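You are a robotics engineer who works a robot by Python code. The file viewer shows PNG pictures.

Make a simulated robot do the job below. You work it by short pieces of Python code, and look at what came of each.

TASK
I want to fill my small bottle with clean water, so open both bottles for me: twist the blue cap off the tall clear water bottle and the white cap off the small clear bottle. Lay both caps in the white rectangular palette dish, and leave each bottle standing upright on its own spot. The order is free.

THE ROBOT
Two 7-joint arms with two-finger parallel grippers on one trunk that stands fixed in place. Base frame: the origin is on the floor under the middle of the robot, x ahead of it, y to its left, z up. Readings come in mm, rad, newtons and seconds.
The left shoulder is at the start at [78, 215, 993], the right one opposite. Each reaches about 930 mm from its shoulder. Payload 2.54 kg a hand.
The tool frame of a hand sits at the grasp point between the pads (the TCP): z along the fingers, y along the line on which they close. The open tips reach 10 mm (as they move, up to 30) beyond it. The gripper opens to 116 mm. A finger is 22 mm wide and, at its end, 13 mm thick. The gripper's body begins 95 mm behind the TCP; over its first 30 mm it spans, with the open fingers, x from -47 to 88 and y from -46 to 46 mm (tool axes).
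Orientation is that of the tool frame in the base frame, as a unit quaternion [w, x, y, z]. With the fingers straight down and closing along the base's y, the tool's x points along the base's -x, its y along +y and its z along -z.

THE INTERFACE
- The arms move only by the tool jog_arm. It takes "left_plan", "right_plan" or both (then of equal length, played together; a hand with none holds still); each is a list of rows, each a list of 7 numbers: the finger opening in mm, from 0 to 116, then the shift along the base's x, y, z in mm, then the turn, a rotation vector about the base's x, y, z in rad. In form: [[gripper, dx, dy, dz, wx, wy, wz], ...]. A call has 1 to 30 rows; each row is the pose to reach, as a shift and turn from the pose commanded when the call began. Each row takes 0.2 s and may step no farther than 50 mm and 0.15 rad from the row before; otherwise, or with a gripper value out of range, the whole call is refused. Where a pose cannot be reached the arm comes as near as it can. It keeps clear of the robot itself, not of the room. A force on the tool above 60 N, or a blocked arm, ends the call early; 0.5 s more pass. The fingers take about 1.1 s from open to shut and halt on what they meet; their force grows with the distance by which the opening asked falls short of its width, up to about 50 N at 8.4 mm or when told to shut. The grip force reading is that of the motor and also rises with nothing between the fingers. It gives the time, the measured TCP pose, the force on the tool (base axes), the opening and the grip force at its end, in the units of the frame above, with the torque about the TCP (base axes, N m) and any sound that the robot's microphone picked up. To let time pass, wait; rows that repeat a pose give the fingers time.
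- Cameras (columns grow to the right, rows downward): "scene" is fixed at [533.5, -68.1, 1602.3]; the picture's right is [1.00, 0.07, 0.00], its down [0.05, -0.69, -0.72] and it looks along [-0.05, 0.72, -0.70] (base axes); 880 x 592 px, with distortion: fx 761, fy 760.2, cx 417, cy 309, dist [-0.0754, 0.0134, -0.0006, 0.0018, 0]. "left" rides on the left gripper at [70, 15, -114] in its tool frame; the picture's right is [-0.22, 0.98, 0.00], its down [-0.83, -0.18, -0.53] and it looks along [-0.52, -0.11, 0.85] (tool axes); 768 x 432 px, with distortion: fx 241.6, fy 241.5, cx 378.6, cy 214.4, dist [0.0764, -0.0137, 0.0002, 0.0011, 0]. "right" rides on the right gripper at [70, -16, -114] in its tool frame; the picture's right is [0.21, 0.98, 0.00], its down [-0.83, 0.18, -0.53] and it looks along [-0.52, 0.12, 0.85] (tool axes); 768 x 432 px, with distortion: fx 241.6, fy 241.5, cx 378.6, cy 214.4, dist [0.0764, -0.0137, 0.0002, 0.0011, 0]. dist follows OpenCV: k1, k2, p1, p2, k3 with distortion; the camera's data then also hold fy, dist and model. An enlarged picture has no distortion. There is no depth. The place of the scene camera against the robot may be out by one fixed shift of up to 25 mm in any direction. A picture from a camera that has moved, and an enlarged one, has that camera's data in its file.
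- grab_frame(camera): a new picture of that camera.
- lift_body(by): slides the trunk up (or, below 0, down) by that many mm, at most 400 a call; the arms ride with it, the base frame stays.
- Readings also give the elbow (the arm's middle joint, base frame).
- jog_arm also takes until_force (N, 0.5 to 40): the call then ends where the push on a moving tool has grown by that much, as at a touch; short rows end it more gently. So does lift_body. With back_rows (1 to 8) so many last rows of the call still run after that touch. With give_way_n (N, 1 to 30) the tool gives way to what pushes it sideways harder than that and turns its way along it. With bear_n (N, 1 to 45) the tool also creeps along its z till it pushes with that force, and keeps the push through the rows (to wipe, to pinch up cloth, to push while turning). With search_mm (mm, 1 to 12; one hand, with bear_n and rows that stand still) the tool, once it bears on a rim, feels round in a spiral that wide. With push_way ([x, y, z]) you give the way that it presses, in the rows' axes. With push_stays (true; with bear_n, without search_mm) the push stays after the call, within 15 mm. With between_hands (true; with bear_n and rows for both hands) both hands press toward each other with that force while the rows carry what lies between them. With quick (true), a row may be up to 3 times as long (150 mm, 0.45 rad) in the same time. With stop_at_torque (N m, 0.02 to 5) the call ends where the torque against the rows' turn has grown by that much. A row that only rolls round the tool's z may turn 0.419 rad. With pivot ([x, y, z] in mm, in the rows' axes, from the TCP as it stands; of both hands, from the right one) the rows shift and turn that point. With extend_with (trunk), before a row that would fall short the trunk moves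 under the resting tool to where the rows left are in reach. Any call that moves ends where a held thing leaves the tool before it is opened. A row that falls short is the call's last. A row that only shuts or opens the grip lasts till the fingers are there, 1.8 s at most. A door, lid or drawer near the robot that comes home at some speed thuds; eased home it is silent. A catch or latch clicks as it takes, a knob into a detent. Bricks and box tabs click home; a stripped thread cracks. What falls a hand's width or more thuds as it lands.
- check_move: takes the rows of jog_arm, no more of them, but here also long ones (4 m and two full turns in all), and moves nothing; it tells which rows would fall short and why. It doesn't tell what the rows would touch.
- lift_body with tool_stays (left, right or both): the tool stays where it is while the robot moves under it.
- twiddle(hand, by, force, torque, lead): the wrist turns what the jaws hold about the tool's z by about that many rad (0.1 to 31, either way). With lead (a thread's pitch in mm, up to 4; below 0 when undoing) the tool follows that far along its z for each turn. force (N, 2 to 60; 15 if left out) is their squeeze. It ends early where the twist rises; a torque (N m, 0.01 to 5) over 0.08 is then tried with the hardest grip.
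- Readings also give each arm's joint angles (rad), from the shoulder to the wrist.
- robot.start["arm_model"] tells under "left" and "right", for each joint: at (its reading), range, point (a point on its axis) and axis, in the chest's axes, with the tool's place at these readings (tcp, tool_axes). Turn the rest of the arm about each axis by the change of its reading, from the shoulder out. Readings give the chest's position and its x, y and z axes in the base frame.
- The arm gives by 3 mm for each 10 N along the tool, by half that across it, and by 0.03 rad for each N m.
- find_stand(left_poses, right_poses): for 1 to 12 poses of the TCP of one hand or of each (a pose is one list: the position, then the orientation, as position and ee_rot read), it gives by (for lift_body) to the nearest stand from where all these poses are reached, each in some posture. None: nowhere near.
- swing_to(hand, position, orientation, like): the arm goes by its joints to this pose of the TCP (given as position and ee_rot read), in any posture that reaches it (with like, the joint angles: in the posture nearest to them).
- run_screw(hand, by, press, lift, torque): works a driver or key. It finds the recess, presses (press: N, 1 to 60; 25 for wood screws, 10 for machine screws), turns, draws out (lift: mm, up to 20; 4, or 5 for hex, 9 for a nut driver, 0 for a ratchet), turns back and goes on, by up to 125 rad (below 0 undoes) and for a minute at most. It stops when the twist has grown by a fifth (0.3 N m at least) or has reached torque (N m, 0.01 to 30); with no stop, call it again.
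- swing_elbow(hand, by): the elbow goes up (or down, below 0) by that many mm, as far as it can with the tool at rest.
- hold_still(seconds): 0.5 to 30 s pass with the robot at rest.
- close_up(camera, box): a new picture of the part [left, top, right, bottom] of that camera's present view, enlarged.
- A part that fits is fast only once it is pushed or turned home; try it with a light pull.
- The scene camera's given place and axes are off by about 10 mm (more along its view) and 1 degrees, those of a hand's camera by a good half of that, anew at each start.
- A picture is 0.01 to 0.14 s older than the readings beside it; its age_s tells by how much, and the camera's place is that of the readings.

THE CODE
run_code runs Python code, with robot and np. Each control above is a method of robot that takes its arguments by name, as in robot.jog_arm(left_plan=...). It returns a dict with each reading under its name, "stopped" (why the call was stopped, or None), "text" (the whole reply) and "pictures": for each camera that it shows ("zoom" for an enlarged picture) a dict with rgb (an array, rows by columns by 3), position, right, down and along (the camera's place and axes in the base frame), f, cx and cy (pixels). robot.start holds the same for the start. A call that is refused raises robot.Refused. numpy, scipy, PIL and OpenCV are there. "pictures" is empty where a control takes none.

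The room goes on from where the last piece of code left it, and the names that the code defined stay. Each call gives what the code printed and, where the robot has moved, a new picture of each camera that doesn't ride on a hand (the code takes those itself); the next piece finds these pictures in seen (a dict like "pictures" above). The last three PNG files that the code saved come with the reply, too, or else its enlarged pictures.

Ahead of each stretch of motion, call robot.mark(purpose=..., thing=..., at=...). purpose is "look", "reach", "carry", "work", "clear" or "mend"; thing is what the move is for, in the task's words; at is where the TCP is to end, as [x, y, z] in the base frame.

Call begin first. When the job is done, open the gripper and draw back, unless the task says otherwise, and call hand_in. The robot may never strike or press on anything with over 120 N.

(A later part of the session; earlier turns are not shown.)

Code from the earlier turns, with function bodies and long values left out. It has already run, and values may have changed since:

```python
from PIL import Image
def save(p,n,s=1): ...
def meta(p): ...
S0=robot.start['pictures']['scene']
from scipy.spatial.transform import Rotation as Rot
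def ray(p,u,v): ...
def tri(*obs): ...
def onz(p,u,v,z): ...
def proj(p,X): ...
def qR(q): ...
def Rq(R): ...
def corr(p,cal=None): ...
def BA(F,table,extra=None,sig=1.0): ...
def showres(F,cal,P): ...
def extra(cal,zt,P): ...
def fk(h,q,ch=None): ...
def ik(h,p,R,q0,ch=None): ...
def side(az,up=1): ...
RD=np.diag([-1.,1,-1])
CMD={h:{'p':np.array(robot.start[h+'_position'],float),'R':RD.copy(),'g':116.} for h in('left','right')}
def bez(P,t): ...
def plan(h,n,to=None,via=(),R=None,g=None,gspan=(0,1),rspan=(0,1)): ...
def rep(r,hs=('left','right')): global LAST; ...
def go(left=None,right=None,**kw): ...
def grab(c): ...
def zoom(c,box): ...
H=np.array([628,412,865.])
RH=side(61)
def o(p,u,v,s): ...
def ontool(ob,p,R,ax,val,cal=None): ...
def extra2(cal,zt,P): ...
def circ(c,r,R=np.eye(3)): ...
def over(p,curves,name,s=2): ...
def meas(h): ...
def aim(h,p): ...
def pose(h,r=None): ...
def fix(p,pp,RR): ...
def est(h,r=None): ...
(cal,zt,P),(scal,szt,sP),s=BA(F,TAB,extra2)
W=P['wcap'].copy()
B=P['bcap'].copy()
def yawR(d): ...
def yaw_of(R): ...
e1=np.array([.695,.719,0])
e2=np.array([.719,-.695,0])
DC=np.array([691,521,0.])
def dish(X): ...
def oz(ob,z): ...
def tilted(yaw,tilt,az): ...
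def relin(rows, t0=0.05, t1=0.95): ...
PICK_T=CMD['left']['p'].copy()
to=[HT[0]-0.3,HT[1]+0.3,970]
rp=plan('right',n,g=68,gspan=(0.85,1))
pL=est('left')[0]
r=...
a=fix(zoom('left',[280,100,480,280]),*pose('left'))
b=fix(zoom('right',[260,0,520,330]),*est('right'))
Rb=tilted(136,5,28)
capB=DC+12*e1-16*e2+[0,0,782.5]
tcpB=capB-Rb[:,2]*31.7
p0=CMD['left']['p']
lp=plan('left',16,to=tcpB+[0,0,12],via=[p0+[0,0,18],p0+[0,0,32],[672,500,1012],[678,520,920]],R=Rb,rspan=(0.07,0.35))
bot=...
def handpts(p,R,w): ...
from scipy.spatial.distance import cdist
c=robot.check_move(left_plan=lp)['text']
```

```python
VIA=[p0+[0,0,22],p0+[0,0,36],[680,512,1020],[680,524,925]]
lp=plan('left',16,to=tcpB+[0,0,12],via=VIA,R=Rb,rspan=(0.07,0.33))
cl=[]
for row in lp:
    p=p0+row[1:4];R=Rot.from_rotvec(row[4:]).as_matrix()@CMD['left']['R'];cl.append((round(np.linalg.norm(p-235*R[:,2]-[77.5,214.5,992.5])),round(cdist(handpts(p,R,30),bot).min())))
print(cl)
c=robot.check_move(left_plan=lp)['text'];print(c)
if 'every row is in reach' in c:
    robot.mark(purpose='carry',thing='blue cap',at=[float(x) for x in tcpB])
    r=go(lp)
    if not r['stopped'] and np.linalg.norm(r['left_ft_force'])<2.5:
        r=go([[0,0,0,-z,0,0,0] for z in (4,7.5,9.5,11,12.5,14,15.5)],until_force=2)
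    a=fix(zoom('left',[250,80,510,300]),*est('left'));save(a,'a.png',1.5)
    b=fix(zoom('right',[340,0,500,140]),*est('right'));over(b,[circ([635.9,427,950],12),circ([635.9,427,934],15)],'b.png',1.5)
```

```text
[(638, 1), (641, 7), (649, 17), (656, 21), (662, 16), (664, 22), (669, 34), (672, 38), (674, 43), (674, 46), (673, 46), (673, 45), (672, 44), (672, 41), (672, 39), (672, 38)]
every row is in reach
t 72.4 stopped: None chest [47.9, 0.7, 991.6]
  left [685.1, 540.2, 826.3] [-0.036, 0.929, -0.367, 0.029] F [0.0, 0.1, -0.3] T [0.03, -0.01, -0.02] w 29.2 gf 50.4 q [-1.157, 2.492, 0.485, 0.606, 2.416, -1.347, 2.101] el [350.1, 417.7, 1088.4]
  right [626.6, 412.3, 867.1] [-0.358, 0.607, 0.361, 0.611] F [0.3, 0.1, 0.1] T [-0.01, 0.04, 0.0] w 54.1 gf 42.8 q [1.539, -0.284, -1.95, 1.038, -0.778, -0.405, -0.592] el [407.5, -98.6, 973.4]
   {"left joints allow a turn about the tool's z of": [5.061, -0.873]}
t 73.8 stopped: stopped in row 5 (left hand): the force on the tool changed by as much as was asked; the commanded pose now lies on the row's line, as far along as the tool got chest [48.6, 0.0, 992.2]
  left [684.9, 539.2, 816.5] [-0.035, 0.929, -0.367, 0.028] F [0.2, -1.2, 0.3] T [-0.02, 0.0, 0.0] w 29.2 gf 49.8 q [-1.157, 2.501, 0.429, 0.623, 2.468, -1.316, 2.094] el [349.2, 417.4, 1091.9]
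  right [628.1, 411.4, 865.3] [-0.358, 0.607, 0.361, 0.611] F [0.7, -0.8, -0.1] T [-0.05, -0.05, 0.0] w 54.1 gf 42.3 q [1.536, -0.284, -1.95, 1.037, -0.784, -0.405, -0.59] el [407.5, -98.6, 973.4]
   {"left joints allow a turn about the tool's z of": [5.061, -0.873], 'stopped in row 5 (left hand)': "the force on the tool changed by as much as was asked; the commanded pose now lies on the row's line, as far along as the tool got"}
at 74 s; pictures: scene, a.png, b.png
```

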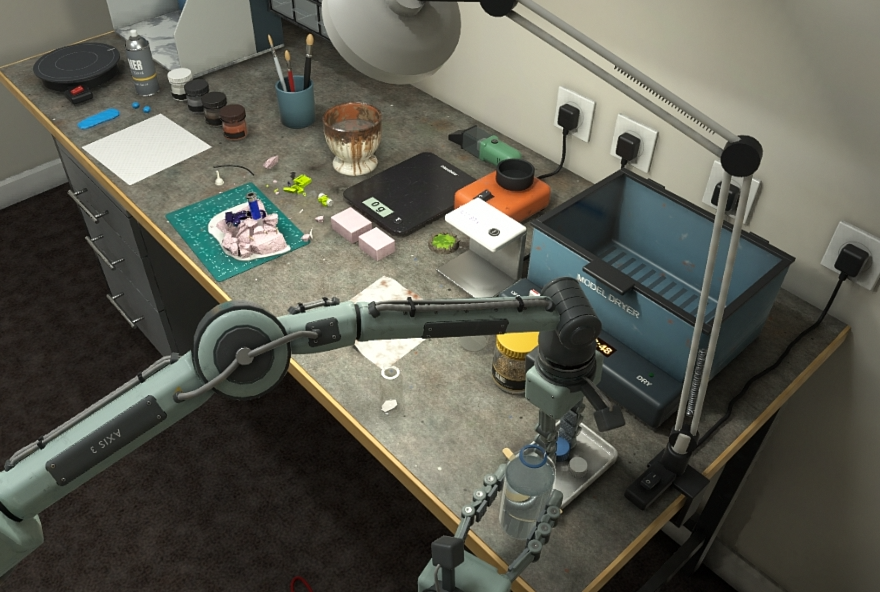

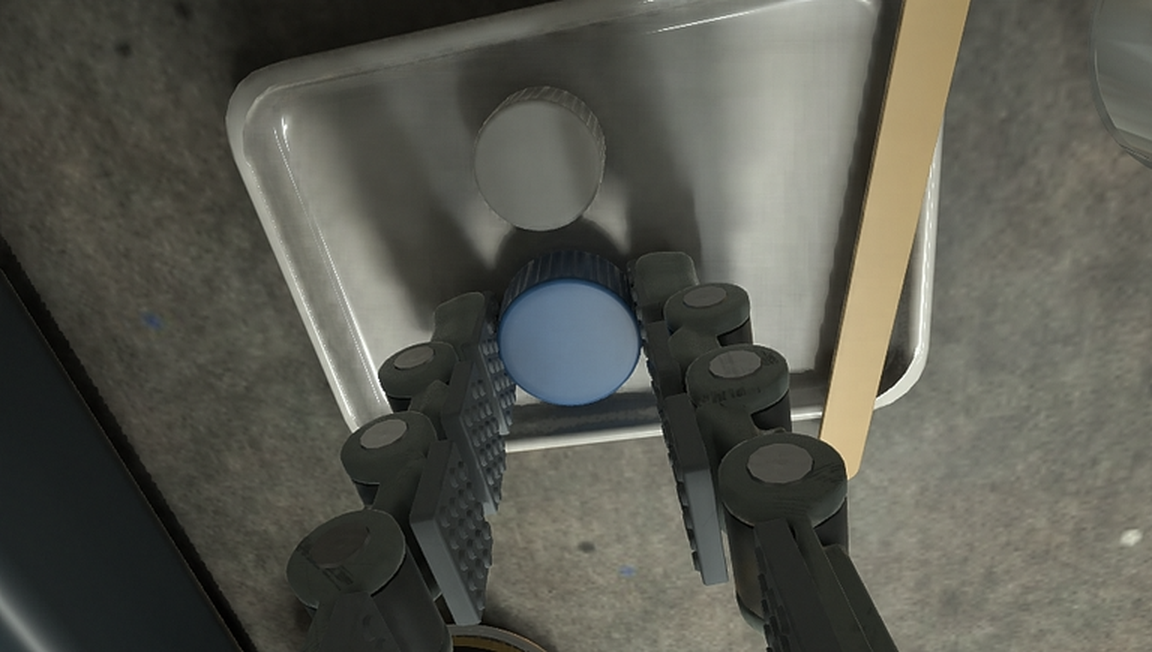

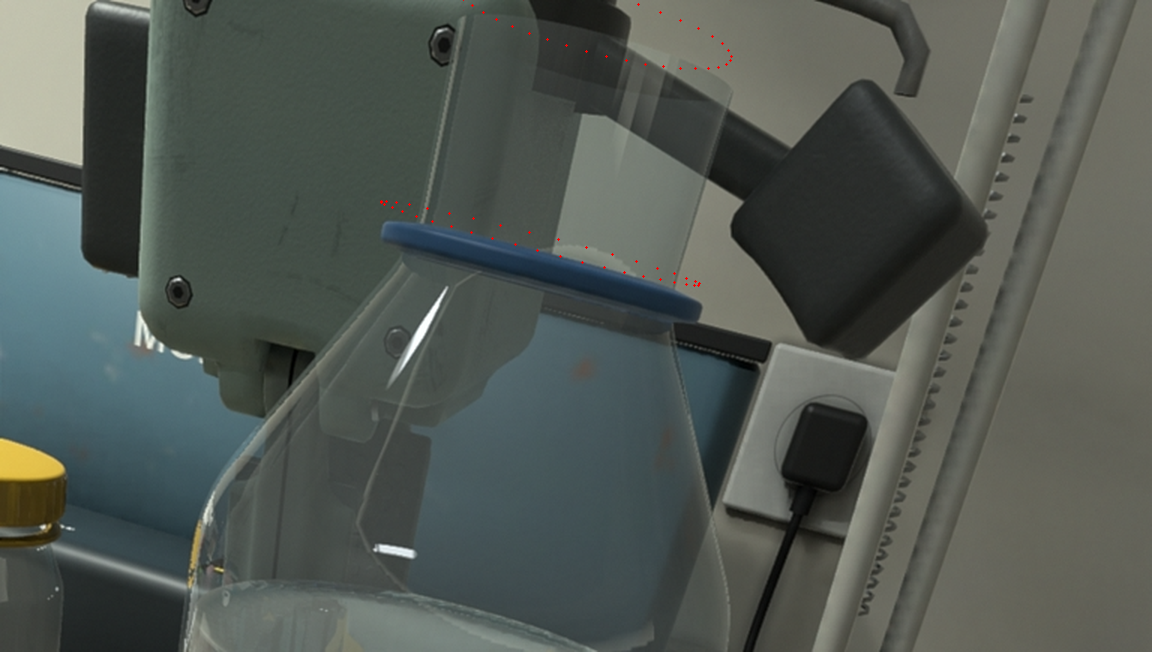

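```python
CMD['left'].update(p=np.array([tcpB[0],tcpB[1],816.2]),R=Rb,g=39.)
p1=CMD['left']['p']; NT=np.array([635.9,427.6,967.8])
lp=relin(plan('left',24,to=NT,via=[[682,528,925],[680,512,1025],NT+[0,0,60],NT+[0,0,42]],R=RD,g=39),0.1,0.98)
def campts(p,R): return p+np.array([[x,y,z] for x in(55,75,95,110) for y in(-5,15,35) for z in(-92,-120,-150)])@R.T
rcam=campts(H,RH@np.diag([1,-1,1]))
cl=[]
for row in lp:
    p=p1+row[1:4];R=Rot.from_rotvec(row[4:]).as_matrix()@Rb
    cl.append((round(p[2]),round(np.linalg.norm(p-235*R[:,2]-[77.5,214.5,992.5])),round(cdist(handpts(p,R,39),bot).min()),round(cdist(campts(p,R),bot).min()),round(cdist(campts(p,R),rcam).min())))
print(cl,np.linalg.norm(np.diff(np.array(lp)[:,4:],axis=0),axis=1).max())
c=robot.check_move(left_plan=lp)['text'];print(c)
if 'every row is in reach' in c and min(x[3] for x in cl)>30 and min(x[2] for x in cl[:-5])>12:
    robot.mark(purpose='clear',thing='blue cap',at=[float(x) for x in p1])
    go([[39,0,0,0,0,0,0]])
    robot.mark(purpose='reach',thing='tall clear water bottle',at=[float(x) for x in NT])
    r=go(lp)
    a=fix(zoom('left',[280,100,480,280]),*est('left'));pL,RL=est('left');over(a,[circ(pL+RL[:,2]*34,15)],'a.png',1.5)
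    b=fix(zoom('right',[340,0,500,140]),*est('right'));save(b,'b.png',1.5)
```

```text
[(818, 671, 35, 47, 172), (822, 671, 36, 47, 171), (828, 672, 38, 48, 170), (837, 672, 38, 48, 166), (848, 673, 38, 47, 157), (861, 674, 36, 41, 143), (874, 676, 37, 33, 130), (889, 678, 44, 34, 117), (905, 679, 54, 45, 107), (922, 681, 55, 61, 102), (938, 682, 53, 77, 103), (954, 682, 53, 94, 106), (970, 682, 52, 110, 112), (984, 680, 46, 124, 119), (995, 676, 36, 136, 124), (1004, 670, 29, 145, 127), (1008, 663, 27, 151, 129), (1007, 654, 25, 152, 127), (999, 646, 17, 146, 122), (989, 640, 7, 137, 117), (980, 637, 2, 129, 115), (973, 635, 2, 123, 115), (969, 634, 3, 119, 114), (968, 634, 3, 118, 113)] 0.13040275386068154
every row is in reach
t 74.5 stopped: None chest [48.6, 0.0, 992.3]
  left [684.9, 539.4, 816.9] [-0.035, 0.929, -0.367, 0.028] F [-0.2, -0.4, 2.3] T [0.04, 0.03, 0.05] w 38.6 gf 0.0 q [-1.159, 2.501, 0.431, 0.62, 2.468, -1.318, 2.093] el [349.0, 414.1, 1092.6]
  right [628.1, 411.3, 865.5] [-0.358, 0.607, 0.361, 0.611] F [-0.1, 0.2, 0.0] T [-0.03, 0.01, 0.01] w 54.1 gf 42.7 q [1.536, -0.284, -1.95, 1.037, -0.784, -0.405, -0.59] el [407.5, -98.6, 973.4]
   {"left joints allow a turn about the tool's z of": [5.061, -0.873]}
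t 79.6 stopped: None chest [47.8, 1.0, 993.5]
  left [636.0, 426.7, 967.1] [0.0, -0.007, 1.0, -0.002] F [0.2, -1.0, -0.8] T [0.02, -0.01, -0.01] w 38.9 gf 0.1 q [-0.855, 2.443, 0.757, 0.953, 2.169, -1.649, 0.07] el [296.8, 428.3, 1163.2]
  right [628.2, 411.4, 865.4] [-0.358, 0.608, 0.361, 0.611] F [0.8, -0.2, -0.3] T [-0.01, 0.03, -0.02] w 54.1 gf 42.0 q [1.534, -0.284, -1.95, 1.035, -0.787, -0.405, -0.59] el [407.5, -98.6, 973.4]
   {"left joints allow a turn about the tool's z of": [3.142, -2.967]}
at 80 s; pictures: scene, a.png, b.png
```

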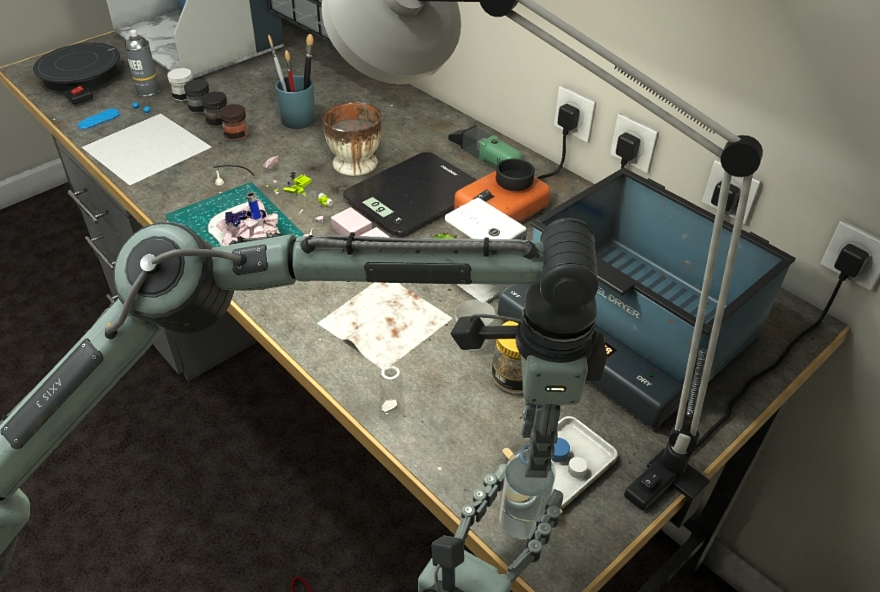

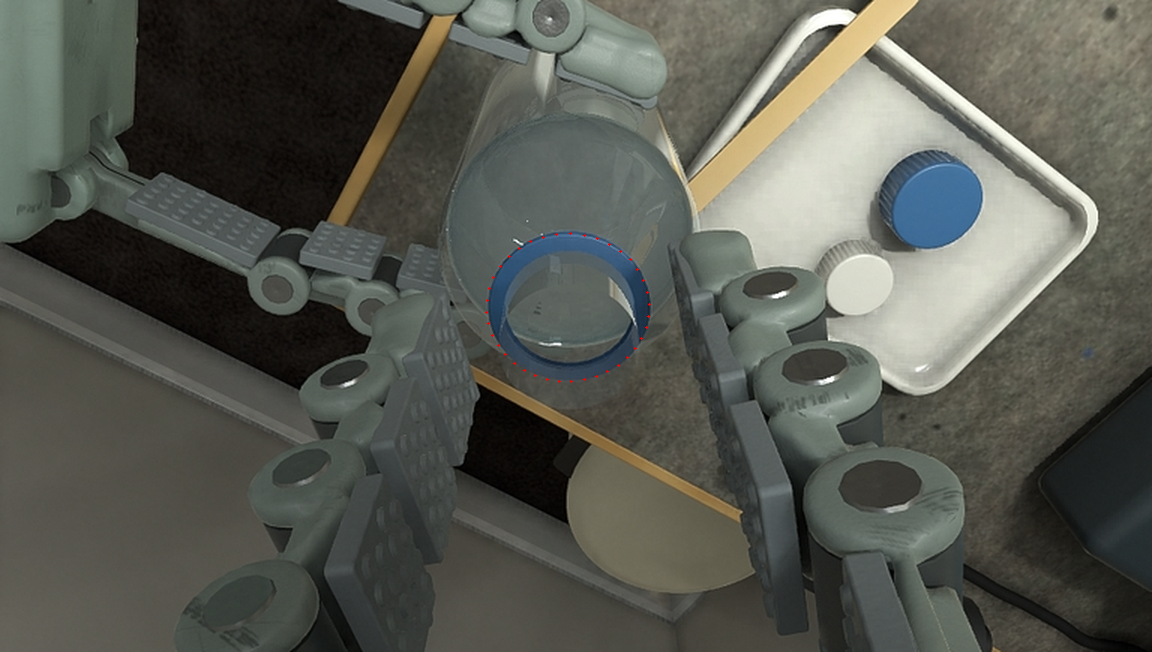

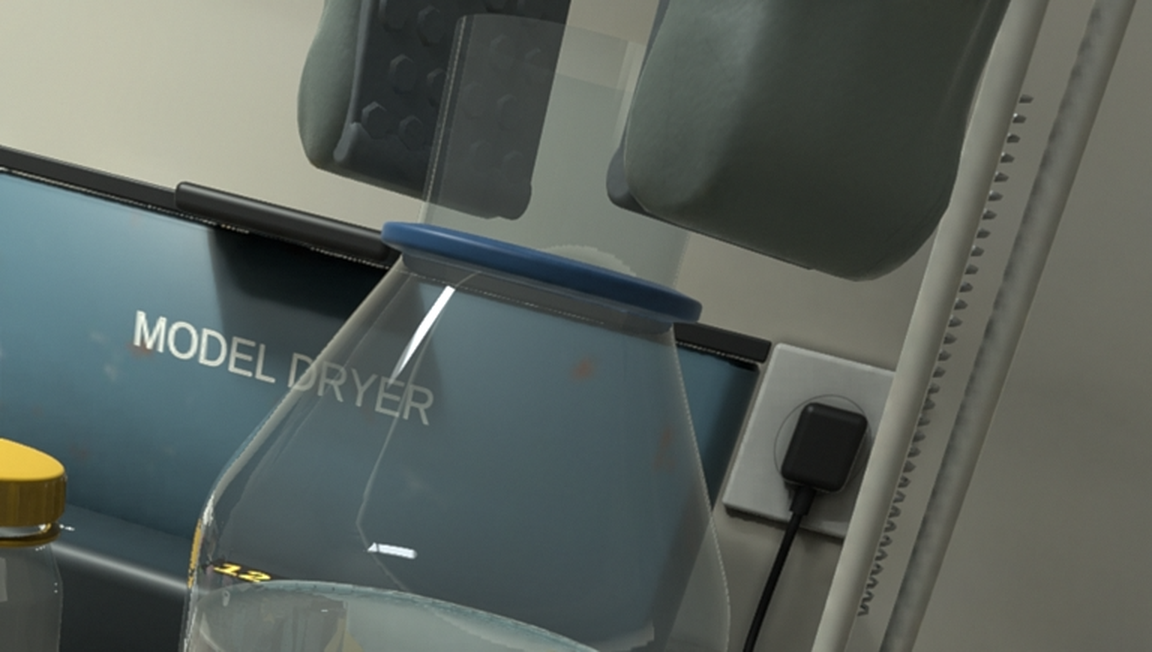

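```python
r=go([[15,0,0,0,0,0,0]])
if 21<r['left_gripper_width']<30 and r['left_grasp_force']>20:
    robot.mark(purpose='carry',thing='tall clear water bottle',at=[float(x) for x in PICK_T])
    r=go(right=[[72,0,0,0,0,0,0]])
pL=est('left')[0]
b=fix(zoom('right',[260,0,520,330]),*est('right'))
over(b,[circ(pL-[0,0,17+50],27.5),circ(pL-[0,0,17+151],27.5),circ(pL-[0,0,17+18],15)],'b.png',1.5)
```

```text
t 81.1 stopped: None chest [47.8, 1.0, 993.5]
  left [635.6, 427.1, 967.5] [0.0, -0.007, 1.0, -0.003] F [-0.5, -0.4, -0.1] T [-0.03, -0.02, -0.02] w 23.3 gf 49.0 q [-0.855, 2.442, 0.757, 0.951, 2.171, -1.651, 0.068] el [293.4, 432.0, 1161.0]
  right [628.2, 411.6, 865.3] [-0.358, 0.607, 0.362, 0.61] F [0.8, 0.4, 1.0] T [-0.02, 0.0, 0.01] w 54.1 gf 41.9 q [1.536, -0.284, -1.95, 1.035, -0.785, -0.403, -0.59] el [407.5, -98.6, 973.4]
   {"left joints allow a turn about the tool's z of": [3.142, -2.967]}
t 81.9 stopped: None chest [47.8, 1.0, 993.5]
  left [634.2, 427.5, 965.2] [0.0, -0.007, 1.0, -0.002] F [0.6, -0.2, 0.4] T [0.03, -0.04, 0.01] w 23.3 gf 48.7 q [-0.857, 2.442, 0.756, 0.955, 2.169, -1.649, 0.07] el [297.2, 432.1, 1167.5]
  right [627.7, 411.8, 867.2] [-0.358, 0.607, 0.362, 0.61] F [-0.6, 0.3, 0.5] T [0.01, 0.03, -0.01] w 71.8 gf 0.1 q [1.538, -0.284, -1.95, 1.035, -0.784, -0.403, -0.59] el [408.2, -99.6, 975.4]
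   {"right joints allow a turn about the tool's z of": [4.363, -2.793]}
at 82 s; pictures: scene, b.png
```

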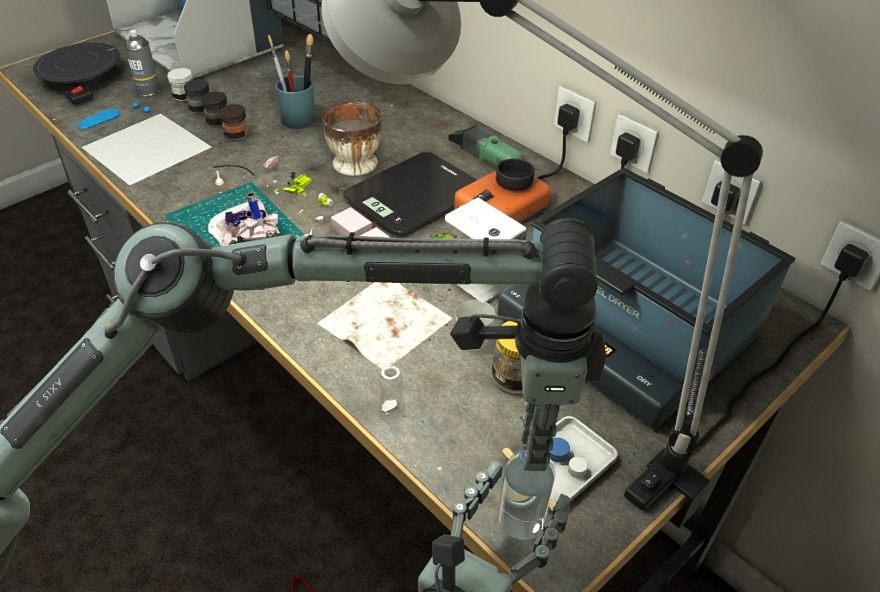

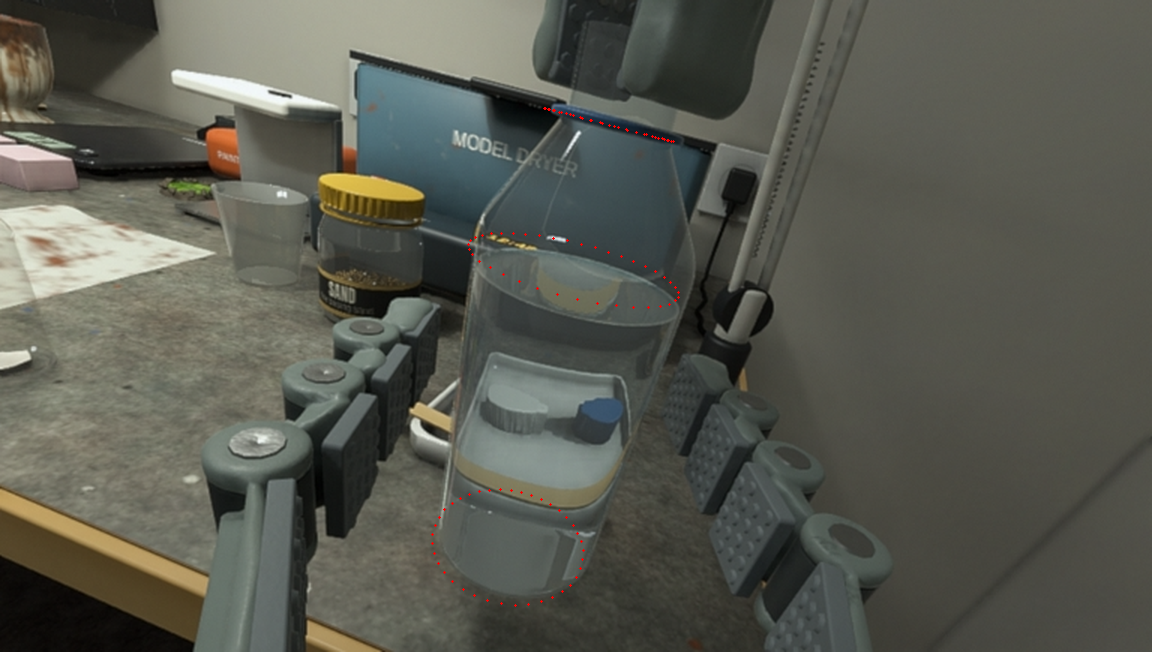

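```python
n=21
p2=CMD['left']['p']
lp=plan('left',n,to=PICK_T+[0,0,8],via=[[648,448,995],[665,500,982],[590,550,980],[550,620,978],[551,632,985]])
rp=plan('right',9,to=H-RH[:,2]*80+[0,0,10],g=100,gspan=(0,0.6)); rp+=[rp[-1]]*(n-9)
print([np.round(p2+x[1:4]).tolist() for x in lp])
c=robot.check_move(left_plan=lp,right_plan=rp)['text'];print(c)
if 'every row is in reach' in c:
    r=go(lp,rp)
    pc=CMD['left']['p'].copy()
    if not r['stopped']:
        r=go([[15,0,0,-z,0,0,0] for z in (3,5,6.5,8,9.5,11,12.5)],until_force=3)
    b=fix(zoom('right',[40,0,340,230]),*est('right'));over(b,[circ(B-[0,0,18],15),circ([B[0],B[1],zt],27.5)],'b.png',1.5)
    c=zoom('scene',[360,300,520,430]);over(c,[circ(B-[0,0,18],15),circ([B[0],B[1],zt],27.5)],'c.png',1.2)
```

```text
[[636.0, 429.0, 969.0], [638.0, 432.0, 972.0], [640.0, 437.0, 976.0], [643.0, 446.0, 980.0], [643.0, 458.0, 982.0], [642.0, 471.0, 983.0], [638.0, 486.0, 984.0], [631.0, 501.0, 983.0], [623.0, 516.0, 983.0], [614.0, 531.0, 982.0], [604.0, 546.0, 982.0], [595.0, 560.0, 981.0], [585.0, 574.0, 980.0], [576.0, 588.0, 980.0], [568.0, 600.0, 979.0], [560.0, 612.0, 977.0], [555.0, 622.0, 974.0], [552.0, 629.0, 969.0], [551.0, 632.0, 962.0], [551.0, 632.0, 957.0], [551.0, 632.0, 956.0]]
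every row is in reach
t 86.3 stopped: None chest [47.8, 1.1, 993.5]
  left [549.6, 631.2, 955.0] [0.0, -0.007, 1.0, -0.003] F [-0.5, 0.0, -2.1] T [0.02, -0.01, 0.0] w 23.3 gf 49.0 q [-0.819, 2.197, 0.675, 0.719, 2.026, -1.728, -0.367] el [248.2, 491.7, 1125.6]
  right [588.4, 343.9, 877.1] [-0.357, 0.608, 0.362, 0.61] F [0.9, 0.5, -0.3] T [-0.01, -0.02, 0.01] w 98.4 gf 0.1 q [1.649, -0.072, -1.997, 1.449, -0.611, -0.574, -0.738] el [427.7, -169.0, 1012.6]
   {"left joints allow a turn about the tool's z of": [2.618, -3.491], "right joints allow a turn about the tool's z of": [6.283, -2.967]}
t 88.2 stopped: stopped in row 7 (left hand): the force on the tool changed by as much as was asked; the commanded pose now lies on the row's line, as far along as the tool got chest [47.7, 1.0, 993.5]
  left [549.5, 633.1, 947.2] [0.0, -0.007, 1.0, -0.003] F [1.1, -0.8, -2.6] T [-0.03, 0.01, 0.0] w 23.3 gf 48.2 q [-0.826, 2.189, 0.675, 0.73, 2.026, -1.712, -0.363] el [243.9, 493.7, 1125.6]
  right [588.5, 344.0, 876.9] [-0.357, 0.608, 0.361, 0.61] F [-0.2, -0.1, 0.4] T [0.01, 0.02, -0.01] w 98.4 gf 0.2 q [1.649, -0.072, -1.997, 1.449, -0.613, -0.574, -0.738] el [427.7, -169.0, 1012.6]
   {"left joints allow a turn about the tool's z of": [2.618, -3.491], 'stopped in row 7 (left hand)': "the force on the tool changed by as much as was asked; the commanded pose now lies on the row's line, as far along as the tool got"}
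at 88 s; pictures: scene, b.png, c.png
```

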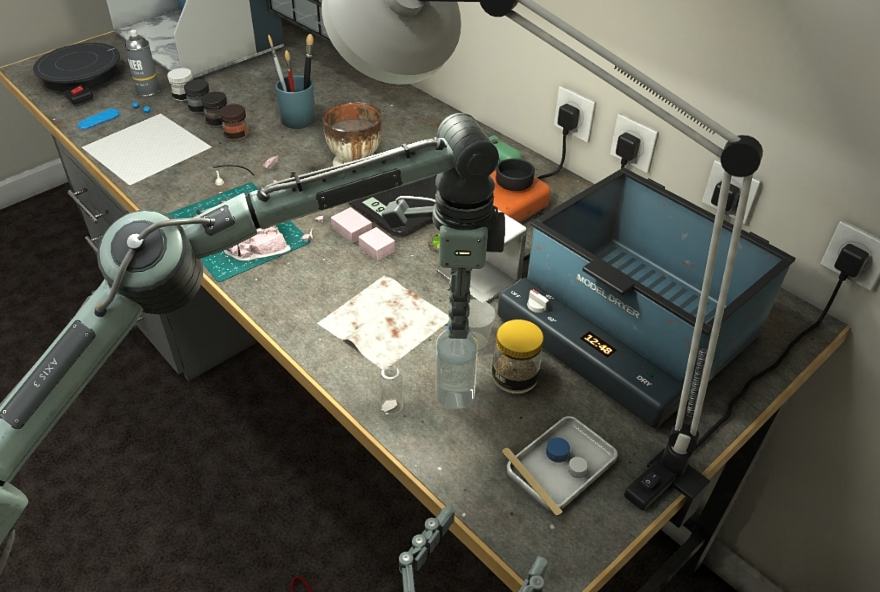

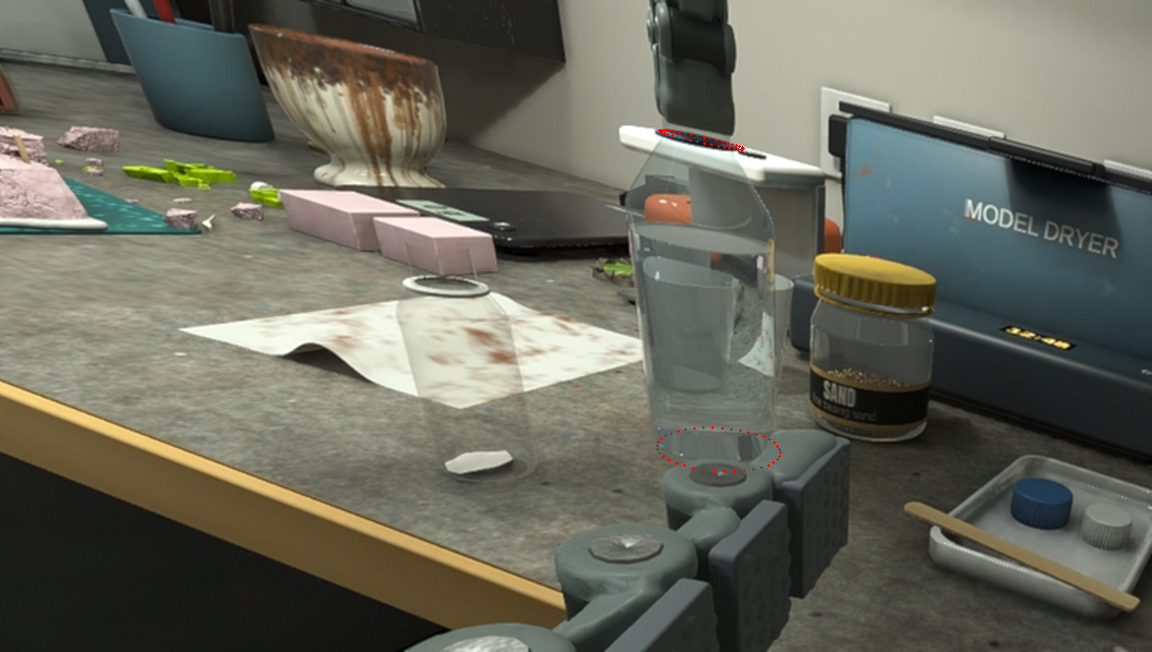

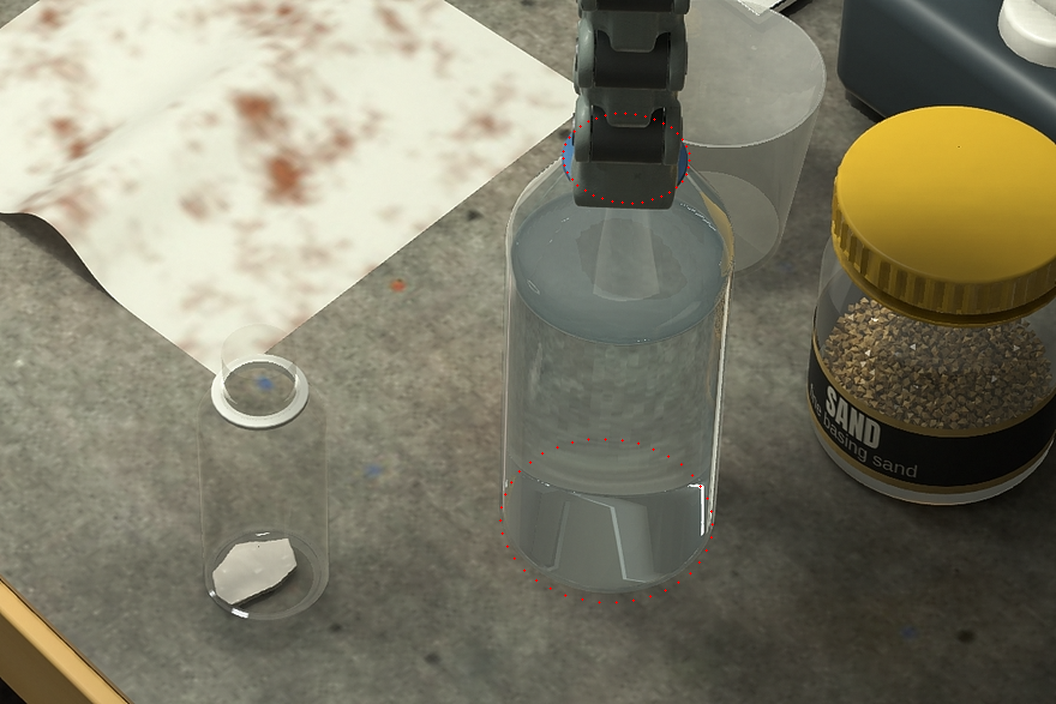

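```python
CMD['left'].update(p=np.array([pc[0],pc[1],947.5]),R=RD.copy(),g=15.)
END=[440,470,1000]
robot.mark(purpose='clear',thing='tall clear water bottle',at=END)
go([[44,0,0,0,0,0,0]])
lp=plan('left',11,to=END,via=[[551,632,995],[545,630,985],[480,540,978]],g=80,gspan=(0,0.5))
c=robot.check_move(left_plan=lp)['text'];print(c)
if 'every row is in reach' in c: r=go(lp)
ZE=zoom('scene',[340,280,640,530]);over(ZE,[circ(B-[0,0,18],15),circ([B[0],B[1],zt],27.5),circ(W-[0,0,17],12),circ([W[0],W[1],zt],16)],'a.png',1.4)
SE=grab('scene')
Image.fromarray(np.clip(np.abs(SE['rgb'].astype(int)-S0['rgb'].astype(int))*3,0,255).astype(np.uint8)).save('diff.png')
b=zoom('right',[60,0,460,260]);save(b,'b.png',1.5)
```

```text
t 89.3 stopped: None chest [47.6, 0.9, 993.5]
  left [549.5, 633.1, 947.2] [0.0, -0.007, 1.0, -0.003] F [-0.3, -0.3, -0.4] T [0.02, 0.0, 0.01] w 43.4 gf 0.1 q [-0.827, 2.189, 0.675, 0.73, 2.028, -1.712, -0.365] el [243.4, 494.2, 1126.4]
  right [588.4, 343.8, 877.1] [-0.356, 0.608, 0.362, 0.611] F [-0.1, 0.1, 0.1] T [-0.02, 0.0, -0.03] w 98.4 gf 0.1 q [1.649, -0.072, -1.997, 1.449, -0.613, -0.574, -0.738] el [427.7, -169.0, 1012.6]
   {"left joints allow a turn about the tool's z of": [2.618, -3.491]}
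every row is in reach
t 91.9 stopped: None chest [47.6, 0.9, 993.2]
  left [438.4, 470.5, 998.6] [0.0, -0.007, 1.0, -0.001] F [0.5, 0.1, 0.4] T [0.01, 0.02, 0.01] w 79.9 gf 0.1 q [-0.155, 1.976, 0.489, 1.627, 2.007, -1.84, 0.262] el [117.6, 531.8, 1136.7]
  right [588.5, 343.8, 877.2] [-0.357, 0.608, 0.361, 0.61] F [0.2, -0.2, 0.4] T [0.03, 0.0, 0.0] w 98.4 gf 0.1 q [1.649, -0.072, -1.997, 1.449, -0.611, -0.574, -0.738] el [427.7, -169.0, 1012.6]
   {"left joints allow a turn about the tool's z of": [3.316, -3.142]}
at 92 s; pictures: scene, a.png, diff.png, b.png
```

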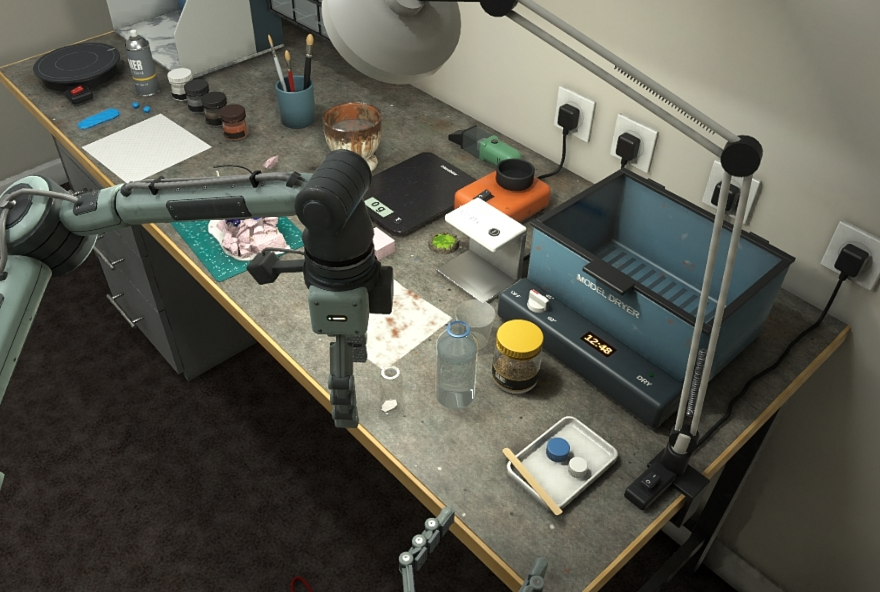

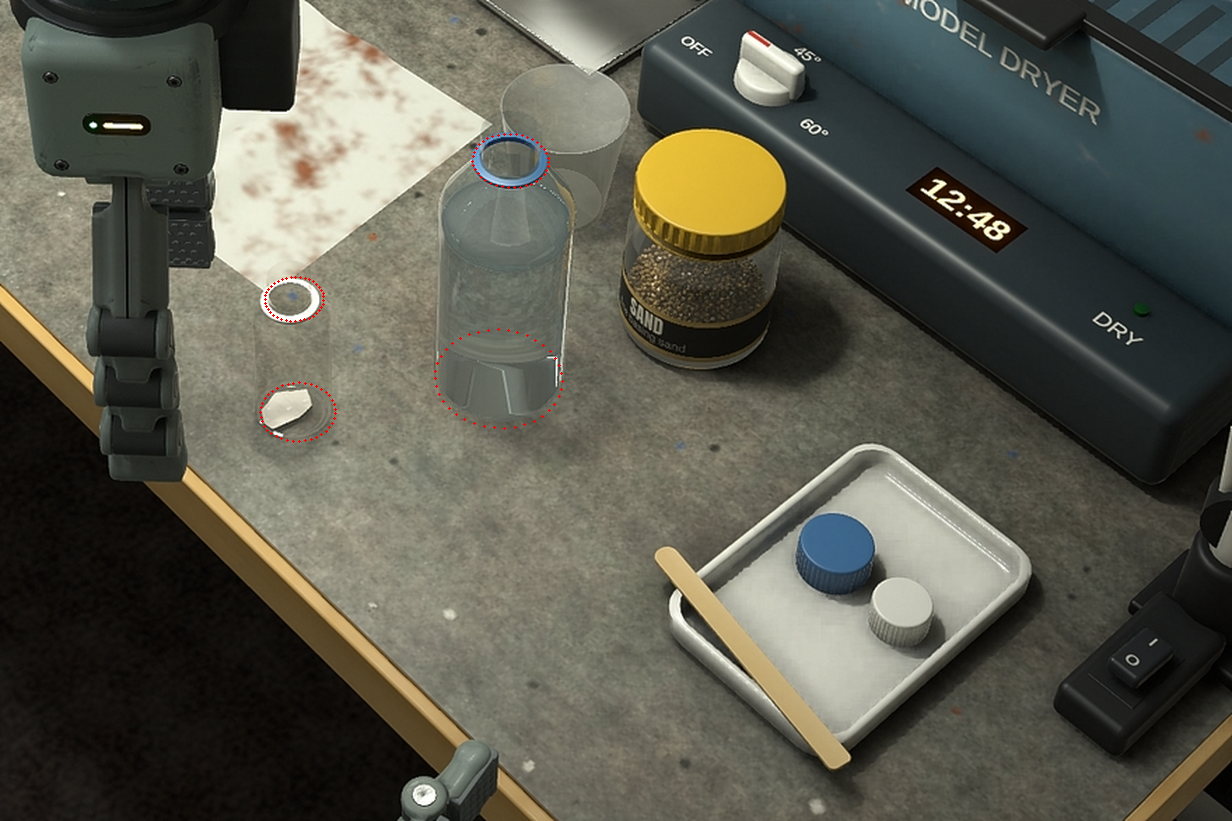

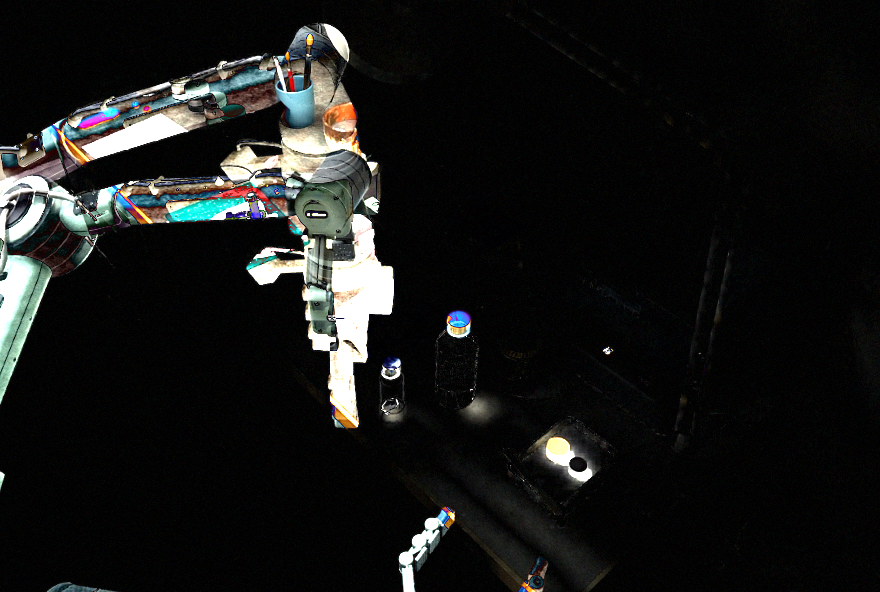

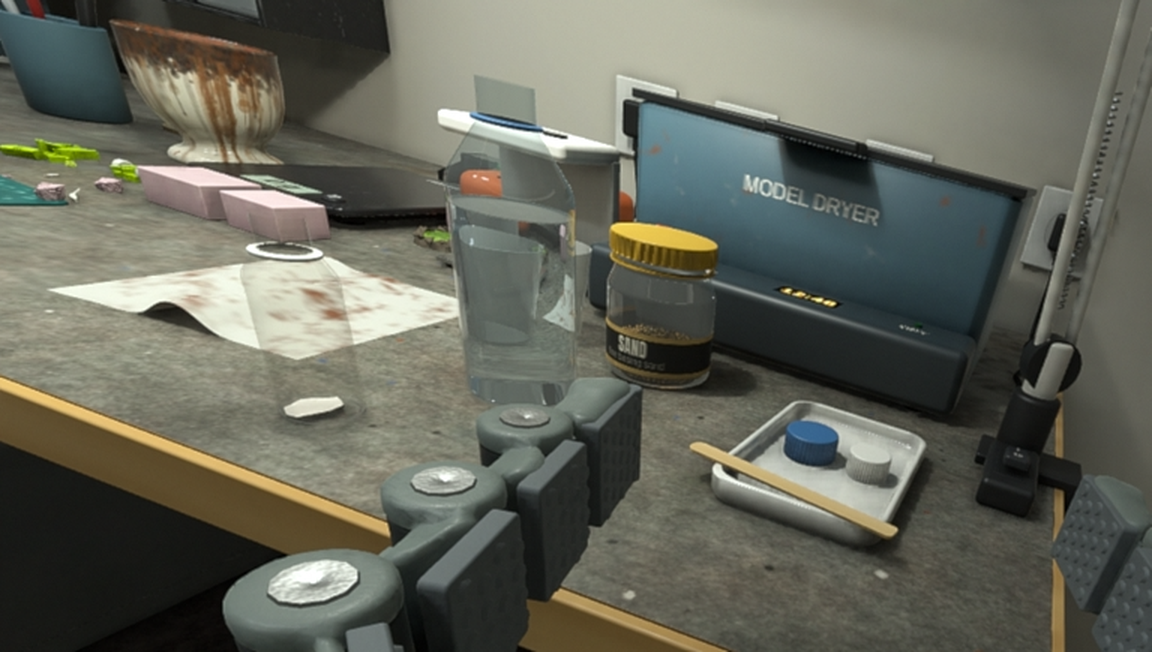

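Request:
hand_in()

```text
Handed in.
```

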